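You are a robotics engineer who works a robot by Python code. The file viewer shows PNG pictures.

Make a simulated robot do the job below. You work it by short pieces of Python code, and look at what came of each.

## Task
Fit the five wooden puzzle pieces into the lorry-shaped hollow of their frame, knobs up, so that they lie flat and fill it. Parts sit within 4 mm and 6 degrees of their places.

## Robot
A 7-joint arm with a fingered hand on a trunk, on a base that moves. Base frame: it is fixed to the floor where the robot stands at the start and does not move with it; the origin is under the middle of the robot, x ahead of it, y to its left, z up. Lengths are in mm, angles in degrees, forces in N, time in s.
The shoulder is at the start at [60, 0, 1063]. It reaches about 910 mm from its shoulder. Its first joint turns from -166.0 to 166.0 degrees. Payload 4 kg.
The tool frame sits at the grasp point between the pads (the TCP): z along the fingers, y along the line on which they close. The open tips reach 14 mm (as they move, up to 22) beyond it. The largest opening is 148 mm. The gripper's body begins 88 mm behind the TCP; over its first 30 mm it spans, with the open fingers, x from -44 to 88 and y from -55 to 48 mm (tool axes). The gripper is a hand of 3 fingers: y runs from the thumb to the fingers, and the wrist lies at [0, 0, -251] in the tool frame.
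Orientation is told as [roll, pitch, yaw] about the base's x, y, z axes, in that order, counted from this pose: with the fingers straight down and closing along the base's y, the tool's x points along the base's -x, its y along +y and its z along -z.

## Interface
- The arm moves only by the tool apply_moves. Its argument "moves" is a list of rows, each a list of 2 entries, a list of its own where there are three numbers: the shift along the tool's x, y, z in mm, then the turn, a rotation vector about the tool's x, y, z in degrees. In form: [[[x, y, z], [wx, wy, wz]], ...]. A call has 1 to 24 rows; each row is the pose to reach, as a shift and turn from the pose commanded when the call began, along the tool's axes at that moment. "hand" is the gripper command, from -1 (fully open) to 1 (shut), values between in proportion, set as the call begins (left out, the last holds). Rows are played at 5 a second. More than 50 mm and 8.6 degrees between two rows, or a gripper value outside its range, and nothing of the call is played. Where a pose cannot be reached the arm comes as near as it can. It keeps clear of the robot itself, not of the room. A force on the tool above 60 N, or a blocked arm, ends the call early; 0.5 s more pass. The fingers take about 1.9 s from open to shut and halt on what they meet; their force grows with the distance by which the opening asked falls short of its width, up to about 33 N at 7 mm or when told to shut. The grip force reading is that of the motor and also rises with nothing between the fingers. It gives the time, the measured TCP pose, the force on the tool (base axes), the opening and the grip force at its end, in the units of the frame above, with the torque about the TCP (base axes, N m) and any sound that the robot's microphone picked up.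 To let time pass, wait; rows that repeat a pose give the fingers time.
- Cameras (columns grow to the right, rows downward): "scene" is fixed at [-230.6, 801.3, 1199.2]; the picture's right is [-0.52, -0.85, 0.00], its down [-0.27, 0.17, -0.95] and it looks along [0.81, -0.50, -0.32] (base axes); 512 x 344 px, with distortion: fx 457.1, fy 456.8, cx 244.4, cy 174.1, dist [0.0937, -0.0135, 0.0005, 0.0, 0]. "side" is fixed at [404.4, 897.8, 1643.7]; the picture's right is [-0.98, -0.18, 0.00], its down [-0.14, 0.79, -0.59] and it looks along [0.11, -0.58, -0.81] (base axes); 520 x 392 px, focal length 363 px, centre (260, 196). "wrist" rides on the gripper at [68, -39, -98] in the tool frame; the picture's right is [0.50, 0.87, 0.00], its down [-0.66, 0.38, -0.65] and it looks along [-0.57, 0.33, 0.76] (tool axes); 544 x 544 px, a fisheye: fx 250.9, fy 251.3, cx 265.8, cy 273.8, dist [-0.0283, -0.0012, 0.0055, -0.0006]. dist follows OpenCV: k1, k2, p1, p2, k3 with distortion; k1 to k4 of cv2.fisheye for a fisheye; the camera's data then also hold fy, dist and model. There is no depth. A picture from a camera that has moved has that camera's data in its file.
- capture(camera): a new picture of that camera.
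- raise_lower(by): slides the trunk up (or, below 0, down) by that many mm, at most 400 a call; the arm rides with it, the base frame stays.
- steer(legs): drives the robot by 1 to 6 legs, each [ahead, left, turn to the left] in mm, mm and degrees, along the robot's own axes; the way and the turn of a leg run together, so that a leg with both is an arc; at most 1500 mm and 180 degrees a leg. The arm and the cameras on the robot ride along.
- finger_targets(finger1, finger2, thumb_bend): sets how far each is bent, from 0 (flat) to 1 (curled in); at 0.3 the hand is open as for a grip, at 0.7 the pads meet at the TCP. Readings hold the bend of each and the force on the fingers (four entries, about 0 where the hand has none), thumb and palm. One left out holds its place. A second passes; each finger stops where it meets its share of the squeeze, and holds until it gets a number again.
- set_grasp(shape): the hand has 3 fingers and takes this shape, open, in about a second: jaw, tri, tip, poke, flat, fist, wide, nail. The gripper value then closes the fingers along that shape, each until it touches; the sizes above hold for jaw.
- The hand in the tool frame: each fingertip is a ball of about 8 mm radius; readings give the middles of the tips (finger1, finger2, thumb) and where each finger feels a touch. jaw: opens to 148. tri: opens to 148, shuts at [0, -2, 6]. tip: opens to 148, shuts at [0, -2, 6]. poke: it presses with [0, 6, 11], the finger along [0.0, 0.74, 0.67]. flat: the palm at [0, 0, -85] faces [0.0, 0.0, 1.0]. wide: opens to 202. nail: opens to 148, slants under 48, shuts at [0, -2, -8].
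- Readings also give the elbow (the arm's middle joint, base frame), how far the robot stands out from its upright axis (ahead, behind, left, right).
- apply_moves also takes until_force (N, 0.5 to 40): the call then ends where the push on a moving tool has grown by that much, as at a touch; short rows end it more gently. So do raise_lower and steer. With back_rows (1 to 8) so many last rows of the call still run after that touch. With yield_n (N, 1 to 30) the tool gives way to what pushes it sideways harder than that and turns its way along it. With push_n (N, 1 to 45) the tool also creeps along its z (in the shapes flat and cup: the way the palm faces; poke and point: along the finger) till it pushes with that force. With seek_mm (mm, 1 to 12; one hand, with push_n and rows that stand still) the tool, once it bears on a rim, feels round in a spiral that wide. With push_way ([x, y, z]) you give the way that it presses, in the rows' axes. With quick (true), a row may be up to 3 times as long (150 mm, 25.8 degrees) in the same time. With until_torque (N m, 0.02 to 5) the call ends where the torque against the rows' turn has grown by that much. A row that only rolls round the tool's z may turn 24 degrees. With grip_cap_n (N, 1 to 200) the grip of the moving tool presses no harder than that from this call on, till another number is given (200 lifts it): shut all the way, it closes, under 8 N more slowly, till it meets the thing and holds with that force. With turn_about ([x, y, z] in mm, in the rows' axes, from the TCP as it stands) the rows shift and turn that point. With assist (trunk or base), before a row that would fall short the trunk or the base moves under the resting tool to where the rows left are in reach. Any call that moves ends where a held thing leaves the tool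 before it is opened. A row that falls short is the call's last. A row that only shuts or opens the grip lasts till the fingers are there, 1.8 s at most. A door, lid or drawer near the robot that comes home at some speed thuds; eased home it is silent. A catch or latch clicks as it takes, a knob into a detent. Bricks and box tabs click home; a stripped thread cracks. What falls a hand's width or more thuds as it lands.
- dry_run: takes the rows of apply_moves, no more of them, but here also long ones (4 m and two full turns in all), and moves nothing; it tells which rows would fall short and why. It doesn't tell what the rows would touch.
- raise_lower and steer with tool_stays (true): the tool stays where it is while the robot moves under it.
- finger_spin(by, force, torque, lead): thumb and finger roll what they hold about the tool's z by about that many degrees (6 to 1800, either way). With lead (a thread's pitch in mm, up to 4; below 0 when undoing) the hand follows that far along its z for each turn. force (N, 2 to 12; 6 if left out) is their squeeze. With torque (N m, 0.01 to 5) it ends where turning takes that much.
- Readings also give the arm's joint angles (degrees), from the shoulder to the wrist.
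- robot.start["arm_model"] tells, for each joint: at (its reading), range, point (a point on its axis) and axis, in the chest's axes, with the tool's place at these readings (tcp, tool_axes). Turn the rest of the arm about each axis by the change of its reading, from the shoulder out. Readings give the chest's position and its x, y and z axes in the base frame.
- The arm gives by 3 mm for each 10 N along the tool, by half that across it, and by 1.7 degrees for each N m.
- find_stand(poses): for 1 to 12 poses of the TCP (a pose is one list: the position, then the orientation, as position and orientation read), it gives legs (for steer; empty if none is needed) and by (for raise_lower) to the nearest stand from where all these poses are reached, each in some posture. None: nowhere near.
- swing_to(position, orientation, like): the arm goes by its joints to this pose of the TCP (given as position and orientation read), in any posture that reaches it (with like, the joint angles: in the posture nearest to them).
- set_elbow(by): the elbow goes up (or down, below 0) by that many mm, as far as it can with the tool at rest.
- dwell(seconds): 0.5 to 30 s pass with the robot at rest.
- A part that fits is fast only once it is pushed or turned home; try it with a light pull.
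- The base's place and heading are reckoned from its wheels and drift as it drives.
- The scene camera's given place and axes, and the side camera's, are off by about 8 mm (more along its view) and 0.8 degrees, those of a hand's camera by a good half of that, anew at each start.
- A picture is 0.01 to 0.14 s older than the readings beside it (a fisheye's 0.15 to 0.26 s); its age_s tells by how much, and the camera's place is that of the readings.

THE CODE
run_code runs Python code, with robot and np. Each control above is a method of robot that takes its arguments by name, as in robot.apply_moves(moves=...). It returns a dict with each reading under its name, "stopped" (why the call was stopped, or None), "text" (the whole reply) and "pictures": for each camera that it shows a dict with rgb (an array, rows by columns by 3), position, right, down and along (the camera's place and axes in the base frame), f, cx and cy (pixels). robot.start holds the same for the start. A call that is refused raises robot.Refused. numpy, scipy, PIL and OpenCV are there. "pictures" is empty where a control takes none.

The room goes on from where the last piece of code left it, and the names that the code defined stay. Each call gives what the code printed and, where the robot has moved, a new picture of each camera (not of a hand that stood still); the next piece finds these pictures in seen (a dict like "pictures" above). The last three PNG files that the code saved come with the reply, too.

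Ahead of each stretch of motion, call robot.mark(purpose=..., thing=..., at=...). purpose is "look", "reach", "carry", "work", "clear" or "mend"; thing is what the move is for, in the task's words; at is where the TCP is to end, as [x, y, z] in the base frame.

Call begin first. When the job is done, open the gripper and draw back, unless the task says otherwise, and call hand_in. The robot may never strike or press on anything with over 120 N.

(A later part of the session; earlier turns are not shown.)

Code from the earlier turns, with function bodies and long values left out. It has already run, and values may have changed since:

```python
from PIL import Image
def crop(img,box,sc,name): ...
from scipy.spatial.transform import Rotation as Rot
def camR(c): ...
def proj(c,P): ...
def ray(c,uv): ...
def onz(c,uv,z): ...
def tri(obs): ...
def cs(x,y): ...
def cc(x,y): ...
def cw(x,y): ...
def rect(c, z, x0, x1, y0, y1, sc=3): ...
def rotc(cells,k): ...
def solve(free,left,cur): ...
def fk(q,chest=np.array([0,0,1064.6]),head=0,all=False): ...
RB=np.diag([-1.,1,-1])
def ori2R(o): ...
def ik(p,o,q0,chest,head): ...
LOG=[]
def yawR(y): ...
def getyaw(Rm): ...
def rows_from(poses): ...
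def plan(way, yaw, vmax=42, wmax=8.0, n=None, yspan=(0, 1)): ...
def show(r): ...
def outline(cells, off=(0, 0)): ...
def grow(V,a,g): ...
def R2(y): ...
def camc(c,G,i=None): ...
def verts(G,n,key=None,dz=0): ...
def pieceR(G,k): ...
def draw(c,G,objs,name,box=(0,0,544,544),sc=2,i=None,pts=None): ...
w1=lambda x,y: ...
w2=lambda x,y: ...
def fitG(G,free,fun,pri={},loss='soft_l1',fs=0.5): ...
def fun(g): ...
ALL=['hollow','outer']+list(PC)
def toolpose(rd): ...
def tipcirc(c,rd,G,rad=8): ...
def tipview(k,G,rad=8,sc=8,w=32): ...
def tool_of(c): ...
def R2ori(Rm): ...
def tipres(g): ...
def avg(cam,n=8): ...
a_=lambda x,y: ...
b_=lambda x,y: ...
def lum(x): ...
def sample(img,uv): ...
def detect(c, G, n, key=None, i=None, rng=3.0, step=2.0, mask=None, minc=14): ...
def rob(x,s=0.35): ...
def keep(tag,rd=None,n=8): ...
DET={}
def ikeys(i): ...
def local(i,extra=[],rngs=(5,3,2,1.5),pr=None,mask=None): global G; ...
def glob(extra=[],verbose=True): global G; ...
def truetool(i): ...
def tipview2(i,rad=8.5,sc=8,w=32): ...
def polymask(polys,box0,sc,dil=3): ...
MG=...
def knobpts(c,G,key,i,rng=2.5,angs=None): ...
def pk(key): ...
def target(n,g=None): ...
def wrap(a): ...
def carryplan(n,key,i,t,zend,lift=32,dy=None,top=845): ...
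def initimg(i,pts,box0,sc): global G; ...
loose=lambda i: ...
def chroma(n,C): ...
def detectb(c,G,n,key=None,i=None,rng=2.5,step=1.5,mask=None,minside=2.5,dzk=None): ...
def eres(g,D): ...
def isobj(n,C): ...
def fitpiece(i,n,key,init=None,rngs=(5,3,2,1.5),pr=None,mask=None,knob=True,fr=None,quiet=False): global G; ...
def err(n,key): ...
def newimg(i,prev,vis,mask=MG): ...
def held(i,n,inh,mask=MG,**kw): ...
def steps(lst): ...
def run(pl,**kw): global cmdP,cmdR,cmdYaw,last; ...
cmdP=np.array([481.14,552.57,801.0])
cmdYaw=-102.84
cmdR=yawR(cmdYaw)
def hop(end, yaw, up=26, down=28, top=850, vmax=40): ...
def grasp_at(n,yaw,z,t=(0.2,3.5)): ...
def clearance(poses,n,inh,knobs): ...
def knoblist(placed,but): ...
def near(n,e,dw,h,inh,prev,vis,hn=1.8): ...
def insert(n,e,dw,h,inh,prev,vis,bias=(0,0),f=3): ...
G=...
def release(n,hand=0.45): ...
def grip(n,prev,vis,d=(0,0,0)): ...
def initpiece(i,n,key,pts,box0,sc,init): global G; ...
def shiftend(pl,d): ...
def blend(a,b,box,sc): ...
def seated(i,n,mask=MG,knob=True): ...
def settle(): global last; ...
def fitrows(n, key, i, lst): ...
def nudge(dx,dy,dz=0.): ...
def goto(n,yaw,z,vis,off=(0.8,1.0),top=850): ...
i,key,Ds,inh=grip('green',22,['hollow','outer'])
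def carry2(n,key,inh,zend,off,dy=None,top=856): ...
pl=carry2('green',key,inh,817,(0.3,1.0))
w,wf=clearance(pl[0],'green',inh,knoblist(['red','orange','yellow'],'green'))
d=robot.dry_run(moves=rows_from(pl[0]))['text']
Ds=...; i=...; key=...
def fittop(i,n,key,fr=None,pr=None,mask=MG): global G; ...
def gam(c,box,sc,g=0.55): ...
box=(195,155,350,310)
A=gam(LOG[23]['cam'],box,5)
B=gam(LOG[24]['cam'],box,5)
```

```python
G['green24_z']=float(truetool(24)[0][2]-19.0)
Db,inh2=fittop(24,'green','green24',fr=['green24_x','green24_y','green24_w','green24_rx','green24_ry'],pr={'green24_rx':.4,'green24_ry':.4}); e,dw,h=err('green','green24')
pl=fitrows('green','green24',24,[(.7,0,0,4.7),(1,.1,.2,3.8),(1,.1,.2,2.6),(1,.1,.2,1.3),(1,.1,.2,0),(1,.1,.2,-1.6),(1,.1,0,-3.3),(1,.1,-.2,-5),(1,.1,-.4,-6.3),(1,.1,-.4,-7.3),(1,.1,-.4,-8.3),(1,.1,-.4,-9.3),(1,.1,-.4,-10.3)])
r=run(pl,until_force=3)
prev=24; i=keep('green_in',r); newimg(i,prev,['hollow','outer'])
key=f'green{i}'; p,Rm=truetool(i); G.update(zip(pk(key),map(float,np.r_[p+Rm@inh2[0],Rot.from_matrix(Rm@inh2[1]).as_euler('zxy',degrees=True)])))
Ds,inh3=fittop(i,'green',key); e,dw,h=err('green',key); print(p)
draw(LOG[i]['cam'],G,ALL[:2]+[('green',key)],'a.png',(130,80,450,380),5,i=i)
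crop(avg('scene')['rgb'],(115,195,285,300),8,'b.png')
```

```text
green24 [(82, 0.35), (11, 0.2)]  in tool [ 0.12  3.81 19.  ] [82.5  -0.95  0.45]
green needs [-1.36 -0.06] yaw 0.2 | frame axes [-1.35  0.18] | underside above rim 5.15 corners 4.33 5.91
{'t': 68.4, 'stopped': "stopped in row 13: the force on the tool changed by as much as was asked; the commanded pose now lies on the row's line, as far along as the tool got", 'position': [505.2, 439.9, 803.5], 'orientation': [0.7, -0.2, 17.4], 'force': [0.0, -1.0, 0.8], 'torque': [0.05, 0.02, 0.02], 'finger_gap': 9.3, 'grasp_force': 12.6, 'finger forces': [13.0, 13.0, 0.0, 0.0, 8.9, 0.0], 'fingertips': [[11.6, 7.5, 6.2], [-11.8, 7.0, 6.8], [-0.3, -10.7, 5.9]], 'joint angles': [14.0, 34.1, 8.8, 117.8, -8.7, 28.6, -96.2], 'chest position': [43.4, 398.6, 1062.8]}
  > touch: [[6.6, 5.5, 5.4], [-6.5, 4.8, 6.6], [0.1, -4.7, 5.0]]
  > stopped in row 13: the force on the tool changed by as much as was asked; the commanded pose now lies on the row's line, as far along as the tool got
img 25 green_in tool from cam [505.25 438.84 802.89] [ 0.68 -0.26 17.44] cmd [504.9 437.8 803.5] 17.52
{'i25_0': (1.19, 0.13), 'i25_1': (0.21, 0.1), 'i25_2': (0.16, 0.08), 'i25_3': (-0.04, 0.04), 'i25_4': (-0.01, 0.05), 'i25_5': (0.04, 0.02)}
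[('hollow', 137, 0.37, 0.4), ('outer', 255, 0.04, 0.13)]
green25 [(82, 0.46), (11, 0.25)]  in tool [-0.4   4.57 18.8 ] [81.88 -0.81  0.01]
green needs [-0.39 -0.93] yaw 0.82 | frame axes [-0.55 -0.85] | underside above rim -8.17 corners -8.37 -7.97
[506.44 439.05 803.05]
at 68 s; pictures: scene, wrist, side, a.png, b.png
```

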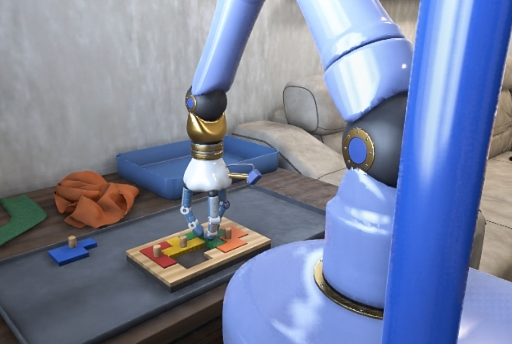

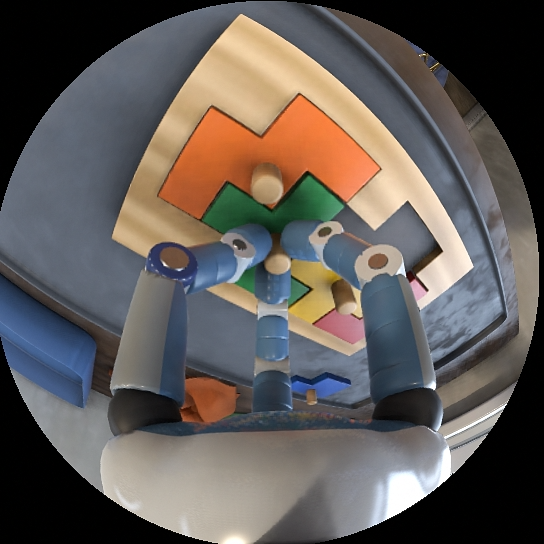

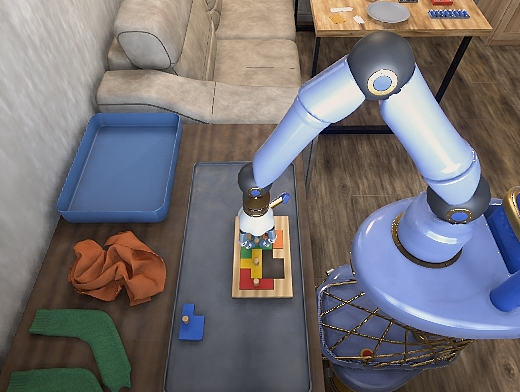

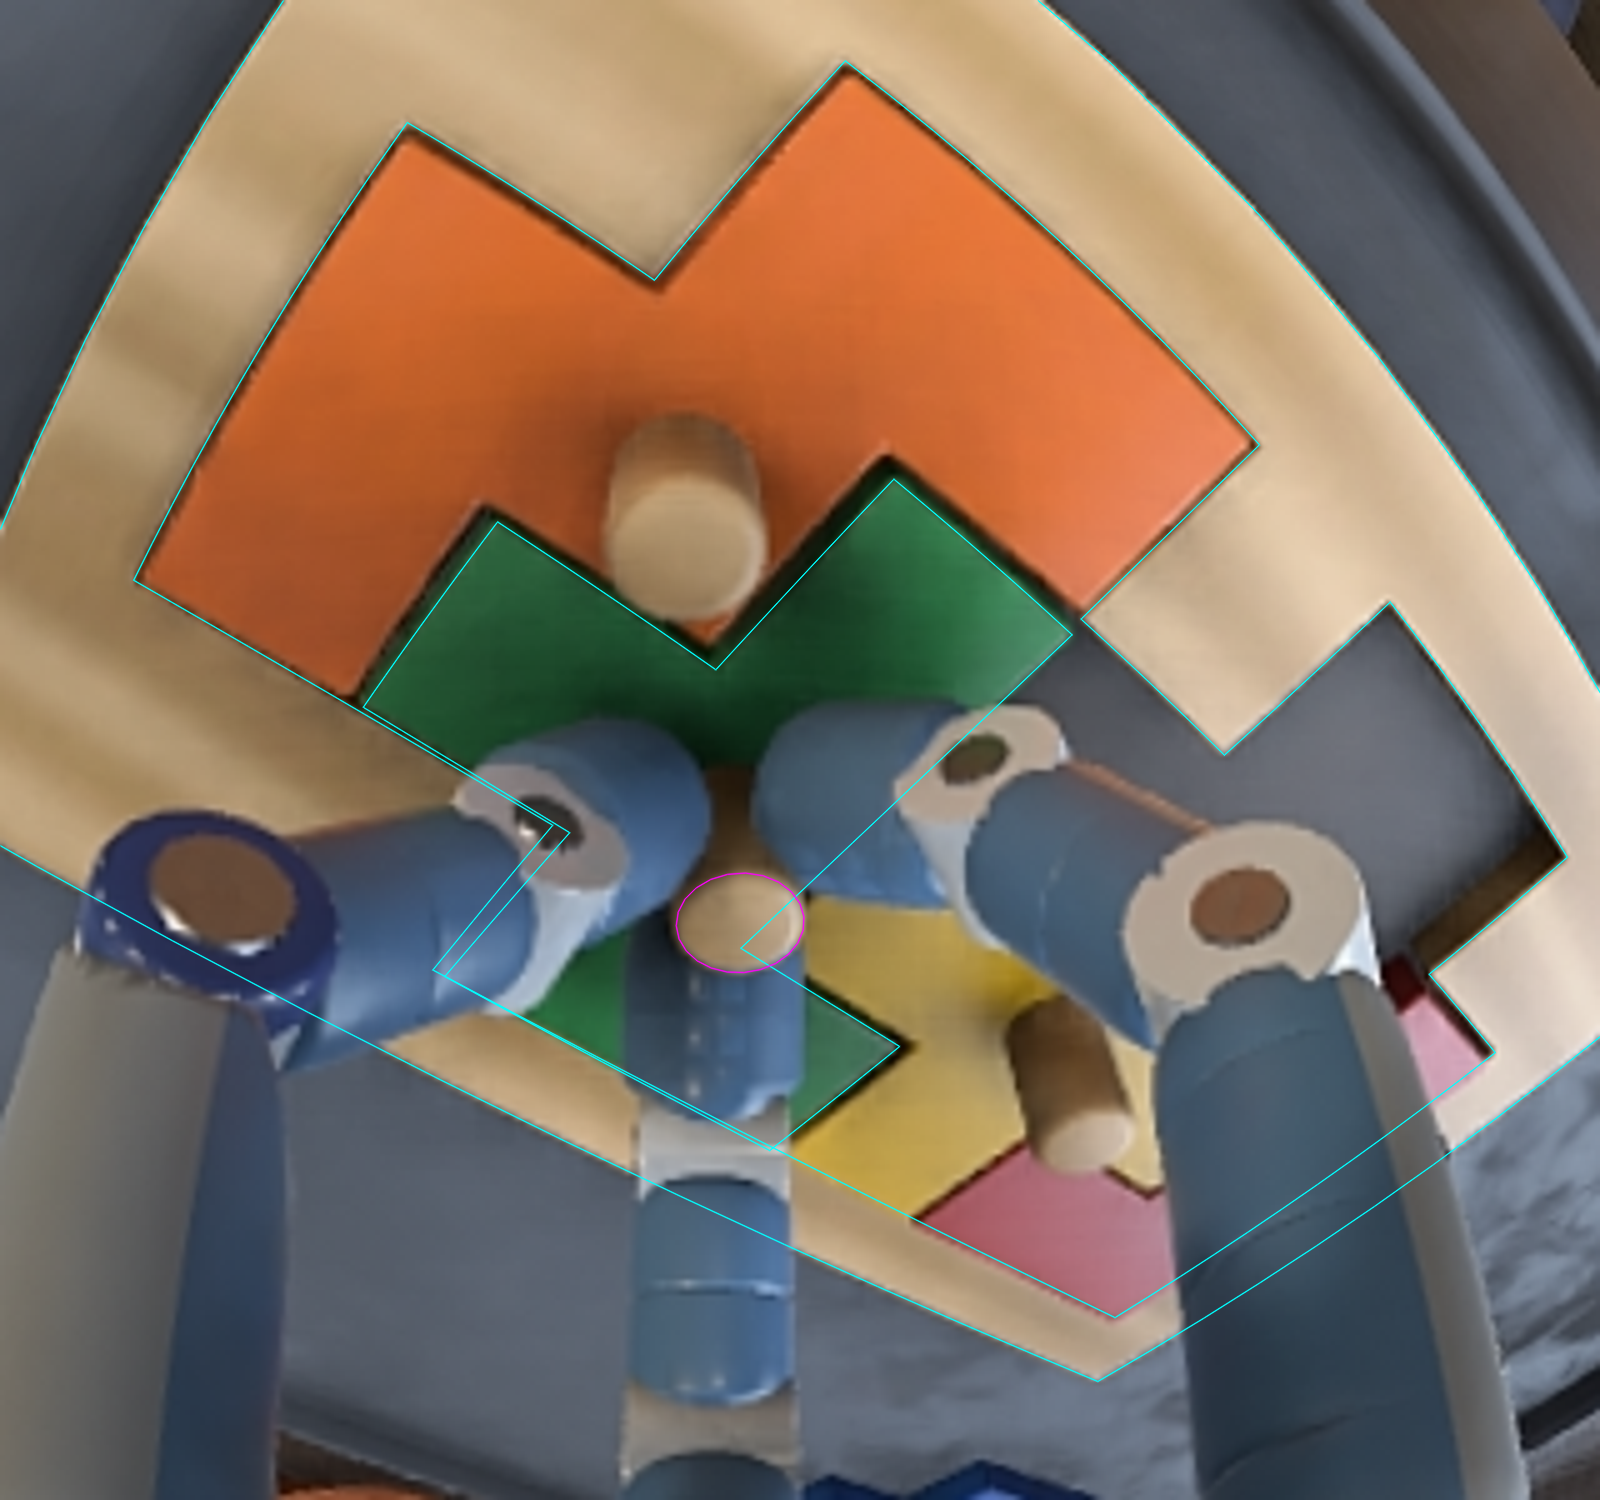

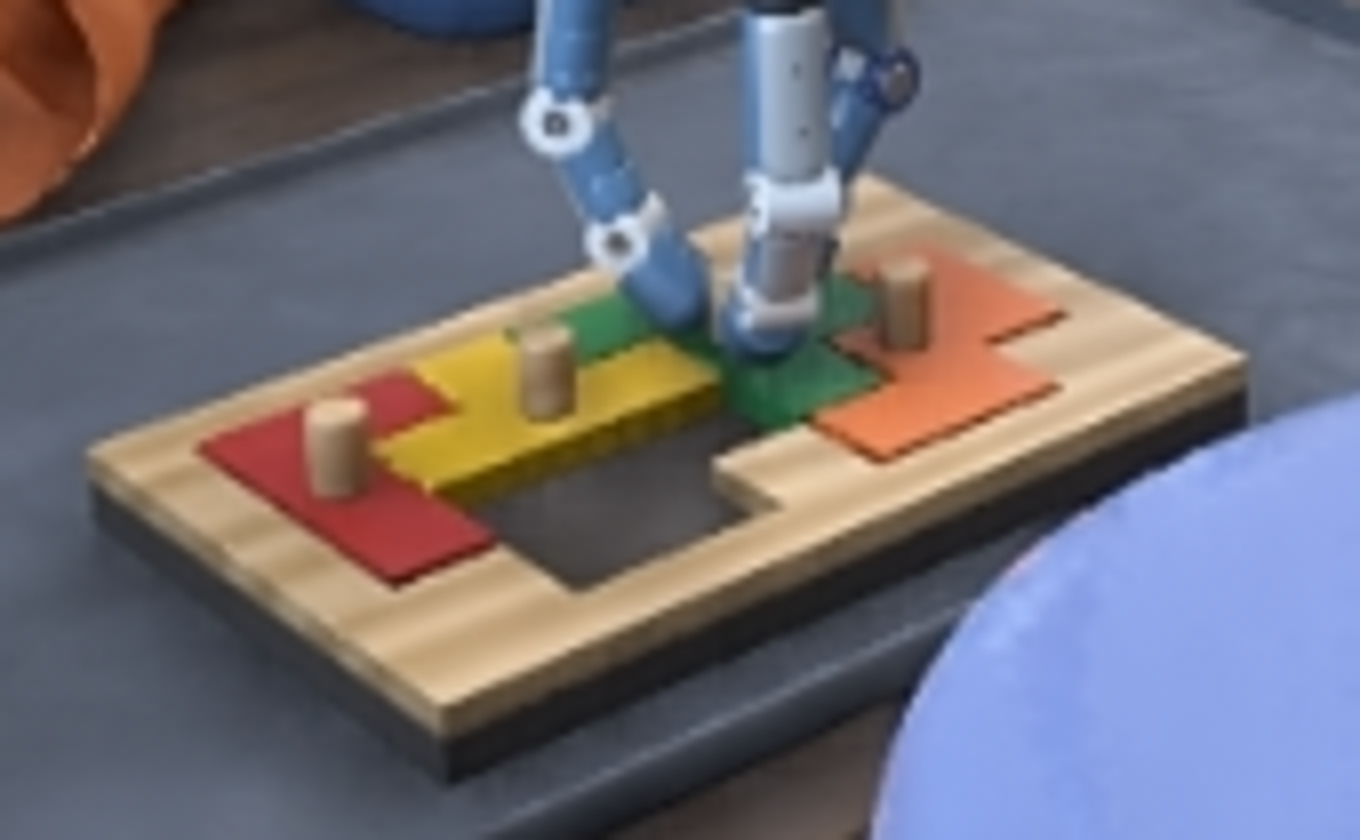

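```python
for n in ('green','orange','yellow'):
    key=n+'S'; tp,tw=target(n); G.update(zip(pk(key),map(float,[*tp,G['zf']+2,tw,0,0])))
    fittop(25,n,key,fr=[key+'_x',key+'_y',key+'_w']); err(n,key)
Image.fromarray(rect(camc(LOG[25]['cam'],G,25),G['zf']+2,400,580,350,590,5)).save('a.png')
print(G['blue_x'],G['blue_y'],G['blue_w'])
for i_ in DET:
    if 'cmd' in LOG[i_] and i_>11: print(i_,LOG[i_]['tag'],truetool(i_)[0]-LOG[i_]['cmd'][0],round(getyaw(LOG[i_]['cmd'][1]),1))
```

```text
greenS [(80, 0.5), (11, 0.21)]  in tool [ 0.28  4.1  17.63] [81.97 -0.72  0.27]
green needs [ 0.17 -0.26] yaw 0.72 | frame axes [ 0.12 -0.29] | underside above rim -7.0 corners -7.0 -7.0
orangeS [(191, 0.5), (11, 0.6)]  in tool [ 32.15 -20.58  17.17] [83.22 -0.72  0.27]
orange needs [0.62 0.47] yaw -0.53 | frame axes [0.7  0.35] | underside above rim -7.0 corners -7.0 -7.0
yellowS [(44, 0.18), (11, 0.69)]  in tool [-6.94 59.36 18.36] [172.46  -0.72   0.27]
yellow needs [ 0.02 -0.23] yaw 0.23 | frame axes [-0.02 -0.23] | underside above rim -7.0 corners -7.0 -7.0
632.8563677072281 666.6065729255138 9.15677831607869
12 yellow_open [-0.42  1.92  2.63] 6.0
13 yellow_grip [0.53 1.52 1.45] 6.0
14 yellow_open2 [1.08 2.36 0.69] 6.0
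15 yellow_open3 [0.67 2.13 0.27] 6.0
16 yellow_grip [0.23 2.28 1.6 ] 6.0
17 yellow_above [-1.3   4.96  1.87] -158.2
18 yellow_above2 [-1.3   5.12  1.75] -158.2
19 yellow_above3 [ 1.52  3.55 -0.46] -158.2
20 yellow_in [0.41 3.94 0.04] -159.3
21 yellow_in2 [ 0.55  3.78 -0.26] -159.3
22 green_open [-1.23  4.39 -0.15] -110.0
23 green_grip [-2.22  3.74 -1.1 ] -110.0
24 green_above [ 1.62  0.73 -0.38] 17.3
25 green_in [ 1.54  1.25 -0.45] 17.5
at 68 s; pictures: a.png
```

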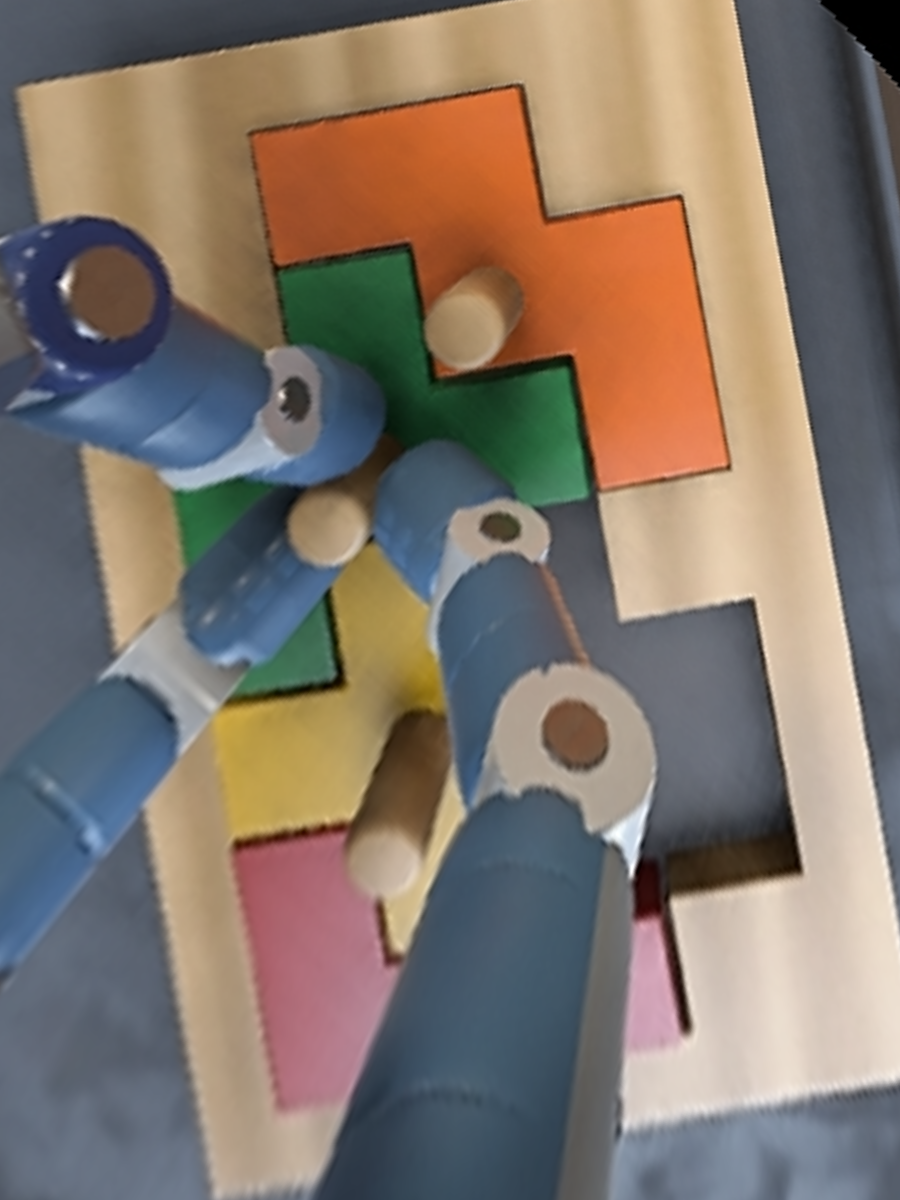

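```python
r=nudge(0.1,-0.8,0.8)
release('green')
i=goto('blue',40,790.8,['hollow','outer','blue'],off=(1.3,0.8))
Ds,ih=fitpiece(i,'blue',f'blue{i}',[G['blue_x'],G['blue_y'],G['zp'],G['blue_w'],0,0])
draw(LOG[i]['cam'],G,ALL[:2]+[('blue',f'blue{i}')],'a.png',(100,30,460,360),4,i=i)
```

```text
{'t': 69.0, 'stopped': None, 'position': [505.5, 437.7, 805.2], 'orientation': [0.7, -0.2, 17.4], 'force': [-0.2, 0.7, 0.6], 'torque': [0.02, -0.03, 0.02], 'finger_gap': 9.3, 'grasp_force': 12.2, 'finger forces': [13.0, 13.0, 0.1, 0.0, 8.2, 0.0], 'fingertips': [[11.6, 7.5, 6.2], [-11.8, 7.0, 6.8], [-0.3, -10.7, 5.9]], 'joint angles': [14.2, 34.1, 8.8, 117.7, -8.7, 28.7, -96.4], 'chest position': [43.5, 398.7, 1062.9]}
  > touch: [[6.8, 6.0, 6.4], [-6.0, 5.2, 5.8], [-0.7, -3.7, 4.7]]
{'t': 70.4, 'stopped': None, 'position': [505.4, 437.3, 805.2], 'orientation': [0.7, -0.2, 17.3], 'force': [0.0, -0.2, 0.0], 'torque': [-0.04, 0.0, 0.01], 'finger_gap': 40.4, 'grasp_force': 0.1, 'finger forces': [0.0, 0.1, 0.0, 0.0, 0.1, 0.1], 'fingertips': [[23.3, 13.6, 6.1], [-25.4, 13.9, 6.0], [-1.2, -28.2, 5.7]], 'joint angles': [14.2, 34.1, 8.8, 117.7, -8.7, 28.7, -96.4], 'chest position': [43.5, 398.6, 1062.9]}
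  > mean force: [-0.02, 0.33, 0.18]
16 [634.11 663.38 790.8 ] every row is in reach
fingertips at the last pose, as now bent (base frame): [[607.0, 659.0, 785.0], [644.0, 691.0, 785.0], [652.0, 643.0, 785.0]]
{'t': 73.8, 'stopped': None, 'position': [635.2, 665.1, 791.5], 'orientation': [-0.1, 0.0, 40.0], 'force': [0.3, 0.4, 0.1], 'torque': [0.03, 0.01, 0.03], 'finger_gap': 40.3, 'grasp_force': 0.1, 'finger forces': [0.0, 0.0, 0.0, 0.0, 0.0, 0.0], 'fingertips': [[23.3, 13.6, 6.1], [-25.4, 13.9, 6.0], [-1.2, -28.2, 5.7]], 'joint angles': [-7.5, 60.0, 14.8, 67.2, -15.9, 54.6, -95.5], 'chest position': [43.5, 398.7, 1062.9]}
img 26 blue_open tool from cam [635.23 664.32 791.04] [-0.11  0.08 40.17] cmd [634.11 663.38 790.8 ] 40
{'i26_0': (1.85, 0.36), 'i26_1': (0.51, 0.28), 'i26_2': (-0.06, 0.29), 'i26_3': (-0.04, 0.13), 'i26_4': (-0.02, 0.14), 'i26_5': (0.16, 0.11)}
[('outer', 1, 0.71, 0.0), ('blue', 59, 0.06, 0.41)]
[637.09 664.83 790.98] knob in tool [ 2.08  4.1  19.24]
{'blue26_x': (632.83, 0.07), 'blue26_y': (666.68, 0.1), 'blue26_z': (771.78, 0.17), 'blue26_w': (9.41, 0.18), 'blue26_rx': (-0.06, 0.23), 'blue26_ry': (1.01, 0.37)} [(94, 0.48), (29, 0.16), (11, 0.17)]
 in tool [ 2.05  4.17 19.2 ] [-30.58   0.66   0.74]
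at 74 s; pictures: scene, wrist, side, a.png
```

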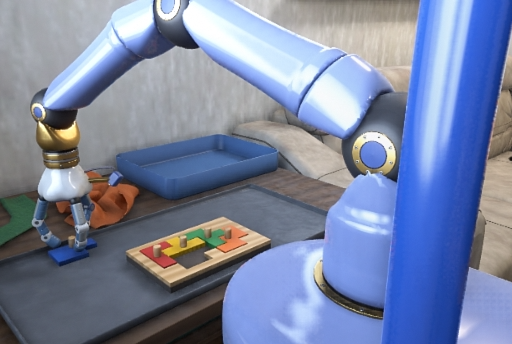

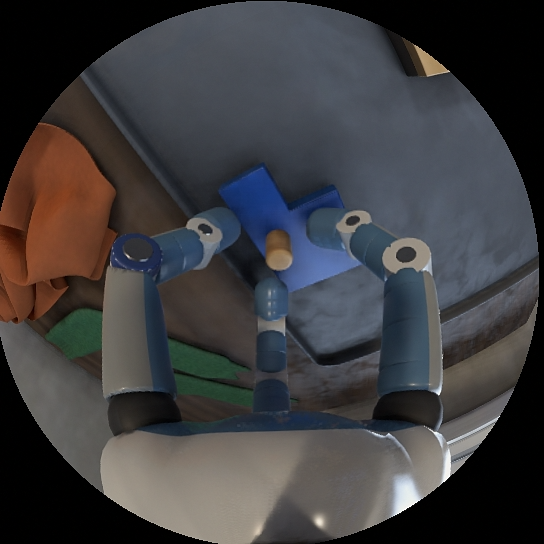

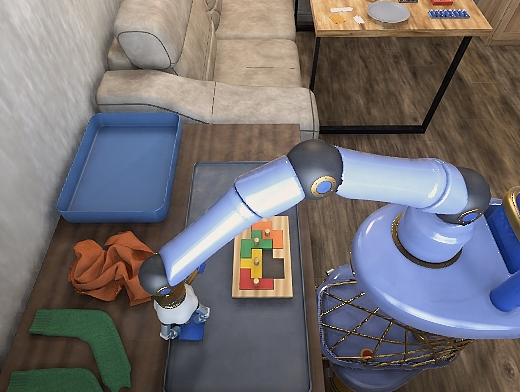

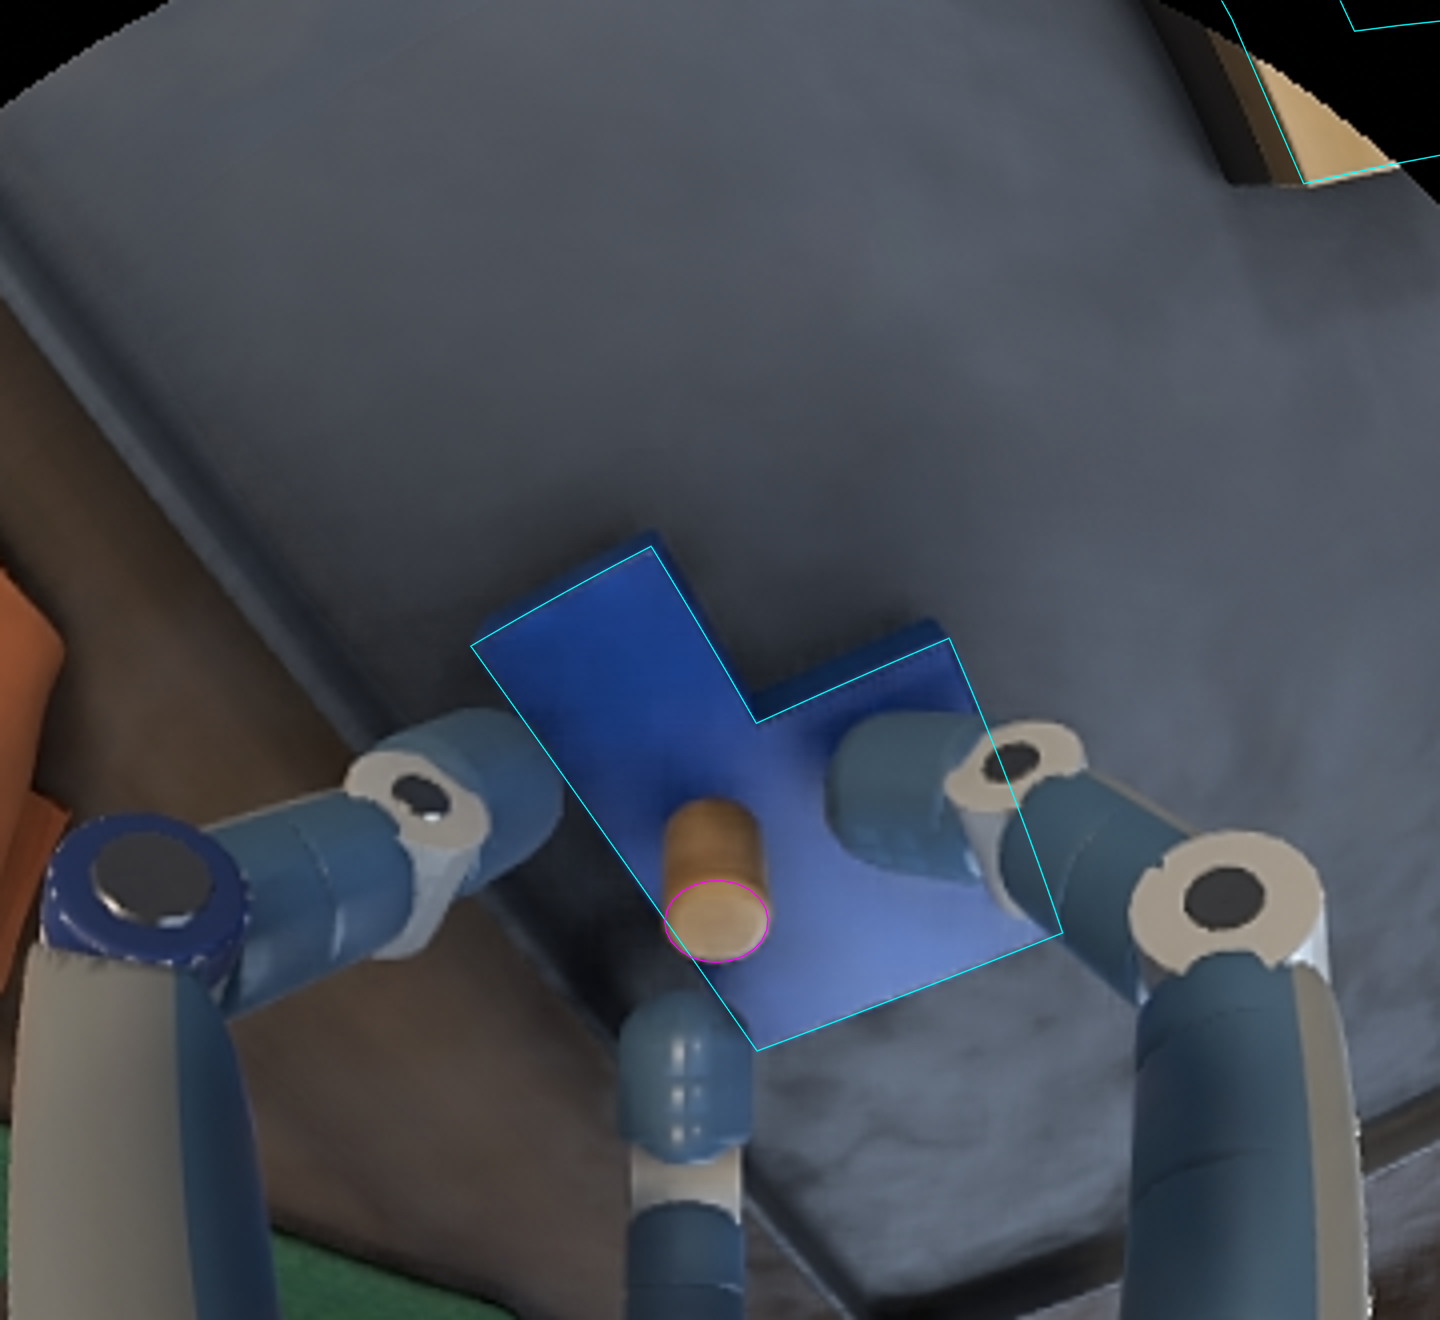

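```python
r=run(([(cmdP.copy(),cmdR.copy())],cmdYaw),hand=1,grip_cap_n=12)
i=keep('blue_grip',r); p26,R26=truetool(26); pc,Rc_=tool_of(LOG[i]['cam'])
for k in range(3): G[f'i{i}_{k}']=float((p26-pc)[k])
for k,v in zip(range(3,6),np.degrees(Rot.from_matrix(Rc_@R26.T).as_rotvec())): G[f'i{i}_{k}']=float(v)
p,Rm=truetool(i); key=f'blue{i}'
Ds,inh=fitpiece(i,'blue',key,np.r_[(p+Rm@np.array([0.4,4,19]))[:2],G['zp'],G['blue_w'],0,0],mask=MG)
fittop(i,'blue',key)
draw(LOG[i]['cam'],G,[('blue',key)],'a.png',(170,140,380,330),6,i=i,pts=np.vstack([D['uv'] for D in Ds]))
```

```text
{'t': 75.7, 'stopped': None, 'position': [635.2, 665.1, 791.6], 'orientation': [0.0, 0.0, 40.0], 'force': [0.2, 1.0, 0.3], 'torque': [0.02, 0.0, 0.0], 'finger_gap': 10.7, 'grasp_force': 12.2, 'finger forces': [11.6, 11.9, 0.0, 0.0, 9.1, 0.0], 'fingertips': [[11.1, 5.3, 6.3], [-10.5, 5.6, 5.7], [0.3, -11.7, 4.4]], 'joint angles': [-7.5, 60.0, 14.8, 67.2, -15.9, 54.6, -95.6], 'chest position': [43.5, 398.7, 1062.9]}
  > mean force: [0.06, -0.08, 0.06]
  > touch: [[7.4, 4.0, 6.4], [-6.2, 2.6, 6.3], [0.1, -6.1, 4.5]]
img 27 blue_grip tool from cam [635.24 664.37 790.97] [-0.08  0.06 40.15] cmd [634.11 663.38 790.8 ] 40
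{'blue27_x': (635.97, 0.07), 'blue27_y': (666.29, 0.1), 'blue27_z': (772.85, 0.22), 'blue27_w': (9.12, 0.24), 'blue27_rx': (0.05, 0.33), 'blue27_ry': (-1.47, 0.54)} [(71, 0.38), (32, 0.3), (11, 0.29)]
 in tool [-0.1   1.86 18.13] [-30.87  -0.84  -1.23]
blue27 [(69, 0.33), (11, 0.27)]  in tool [-0.18  2.01 18.47] [-30.53  -0.76  -1.11]
at 76 s; pictures: scene, wrist, side, a.png
```

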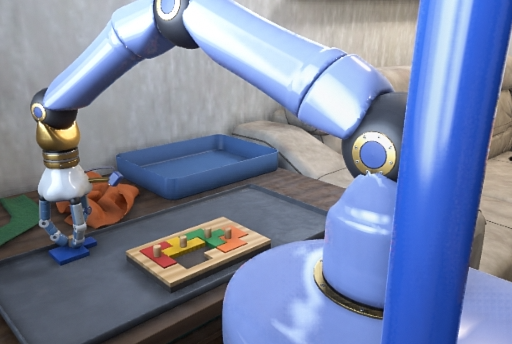

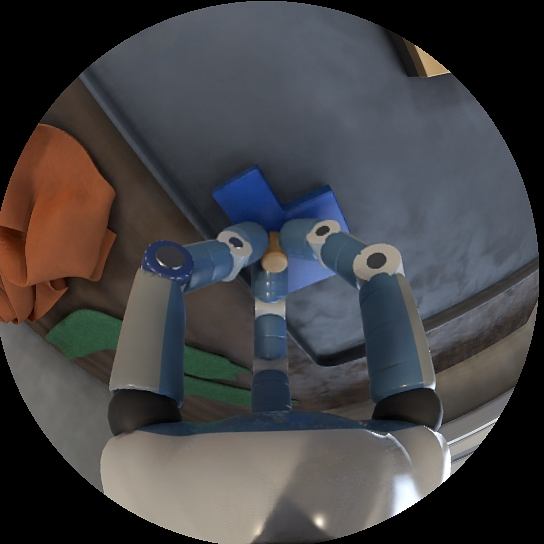

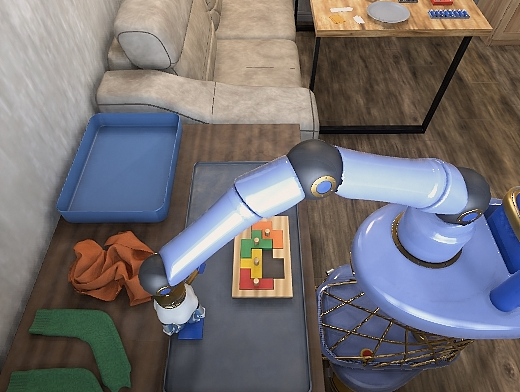

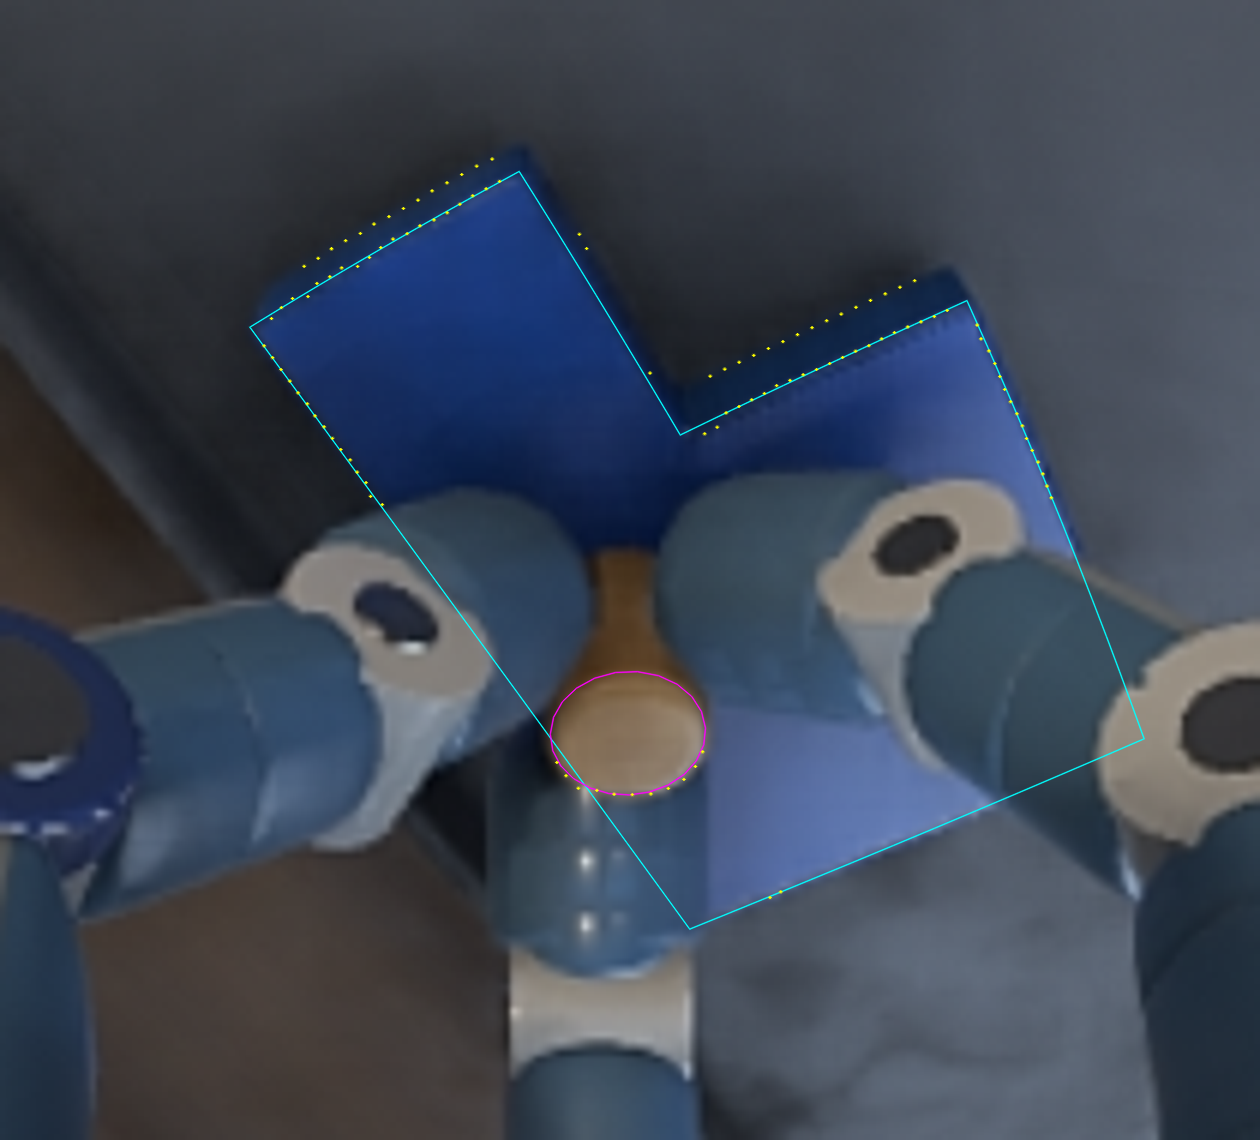

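```python
_iso2=isobj
def isobj(n,C):
    if n=='blue': return (C[...,2]>1.33*C[...,1])&(C[...,2]>1.45*C[...,0])
    return _iso2(n,C)
Ds,inh=fittop(27,'blue','blue27')
pl=carry2('blue','blue27',inh,816.5,(2.3,0.8))
w,wf=clearance(pl[0],'blue',inh,knoblist(['red','orange','yellow','green'],'blue')); d=robot.dry_run(moves=rows_from(pl[0]))['text']; print(len(pl[0]),pl[0][-1][0],pl[1],d)
if w>4 and wf>1 and d.startswith('every'):
    robot.mark(purpose='carry',thing='blue puzzle piece',at=list(map(float,np.r_[pl[0][-1][0][:2],804])))
    r=run(pl); r=settle()
    i=keep('blue_above',r)
    newimg(i,None,['hollow','outer'])
    key,Ds,inh2=held(i,'blue',inh,rngs=(3,2,1.5)); e,dw,h=err('blue',key); print(truetool(i)[0])
    Ds,inh2=fittop(i,'blue',key); e,dw,h=err('blue',key)
    for n in ('green','orange','yellow','red'):
        k_=n+'S'; tp,tw=target(n); G.update(zip(pk(k_),map(float,[*tp,G['zf']+2,tw,0,0])))
        Ds+=fittop(i,n,k_,fr=[k_+'_x',k_+'_y',k_+'_w'])[0]; err(n,k_)
    draw(LOG[i]['cam'],G,ALL[:2]+[('blue',key),('green','greenS'),('yellow','yellowS'),('red','redS')],'a.png',(130,80,430,380),5,i=i,pts=np.vstack([D['uv'] for D in Ds]))
    box=(195,155,360,310); Image.fromarray(np.hstack([gam(LOG[27]['cam'],box,5),gam(LOG[i]['cam'],box,5)])).save('b.png')
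```

```text
blue27 [(88, 0.3), (10, 0.24)]  in tool [-0.21  2.04 18.51] [-30.42  -0.52  -0.95]
clear of knobs 8.9 of frame+pieces 2.7
15 [466.75 490.4  816.5 ] 40.52119795035705 every row is in reach
fingertips at the last pose, as now bent (base frame): [[456.0, 488.0, 811.0], [472.0, 502.0, 811.0], [475.0, 482.0, 812.0]]
{'t': 79.0, 'stopped': None, 'position': [466.7, 491.1, 817.6], 'orientation': [0.0, 0.2, 40.7], 'force': [-0.4, 0.4, 0.1], 'torque': [0.01, -0.01, 0.0], 'finger_gap': 8.8, 'grasp_force': 12.3, 'finger forces': [13.3, 13.6, 0.0, 0.0, 7.5, 0.0], 'fingertips': [[11.1, 6.0, 6.1], [-11.0, 5.6, 5.8], [-0.8, -11.5, 5.0]], 'joint angles': [11.1, 29.9, 15.4, 124.1, -16.5, 28.1, -103.4], 'chest position': [43.4, 398.6, 1062.9]}
  > touch: [[7.1, 5.7, 6.4], [-5.3, 3.6, 6.1], [-0.4, -5.5, 4.8]]
img 28 blue_above tool from cam [467.31 491.97 816.32] [ 0.05  0.18 40.72] cmd [466.75 490.4  816.5 ] 40.52
{'i28_0': (1.49, 0.16), 'i28_1': (-0.32, 0.14), 'i28_2': (-1.4, 0.11), 'i28_3': (-0.04, 0.04), 'i28_4': (0.12, 0.06), 'i28_5': (0.02, 0.03)}
[('hollow', 173, 0.32, 0.35), ('outer', 195, 0.11, 0.15)]
{'blue28_x': (467.69, 0.06), 'blue28_y': (493.29, 0.1), 'blue28_z': (796.19, 0.23), 'blue28_w': (11.28, 0.21), 'blue28_rx': (-3.37, 0.18), 'blue28_ry': (-2.98, 0.53)} [(102, 0.23), (32, 0.49), (11, 0.69)]
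 in tool [-0.25  1.96 18.74] [-29.51  -4.5   -0.12]
blue needs [-0.28  0.13] yaw -1.18 | frame axes [-0.26  0.18] | underside above rim 3.74 corners -0.68 7.06
[468.8  491.65 814.92]
blue28 [(105, 0.18), (11, 0.7)]  in tool [-0.37  2.15 19.14] [-29.14  -4.16   0.12]
blue needs [-0.19 -0.11] yaw -1.54 | frame axes [-0.2  -0.07] | underside above rim 3.33 corners -0.67 6.43
greenS [(184, 0.33), (11, 0.35)]  in tool [  4.56 -61.55  29.45] [59.52 -0.   -0.07]
green needs [-0.33  0.86] yaw -0.12 | frame axes [-0.18  0.91] | underside above rim -7.0 corners -7.0 -7.0
orangeS [(196, 0.46), (11, 0.77)]  in tool [ 42.82 -70.06  29.49] [60.24 -0.   -0.07]
orange needs [ 0.55 -0.1 ] yaw -0.84 | frame axes [ 0.52 -0.19] | underside above rim -7.0 corners -7.0 -7.0
yellowS [(25, 0.19), (3, 0.85)]  in tool [-24.06 -13.    29.42] [148.87  -0.    -0.07]
yellow needs [-0.15  0.32] yaw 0.52 | frame axes [-0.09  0.34] | underside above rim -7.0 corners -7.0 -7.0
numpy/_core/_methods.py:222: RuntimeWarning: Degrees of freedom <= 0 for slice
  ret = _var(a, axis=axis, dtype=dtype, out=out, ddof=ddof,
numpy/_core/_methods.py:180: RuntimeWarning: invalid value encountered in divide
  arrmean = um.true_divide(arrmean, div, out=arrmean,
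numpy/_core/_methods.py:214: RuntimeWarning: invalid value encountered in scalar divide
  ret = ret.dtype.type(ret / rcount)
redS [(39, 0.21), (0, nan)]  in tool [-52.99  34.97  29.39] [-120.71   -0.     -0.07]
red needs [-0.58  0.01] yaw 0.1 | frame axes [-0.57  0.11] | underside above rim -7.0 corners -7.0 -7.0
at 80 s; pictures: scene, wrist, side, a.png, b.png
```

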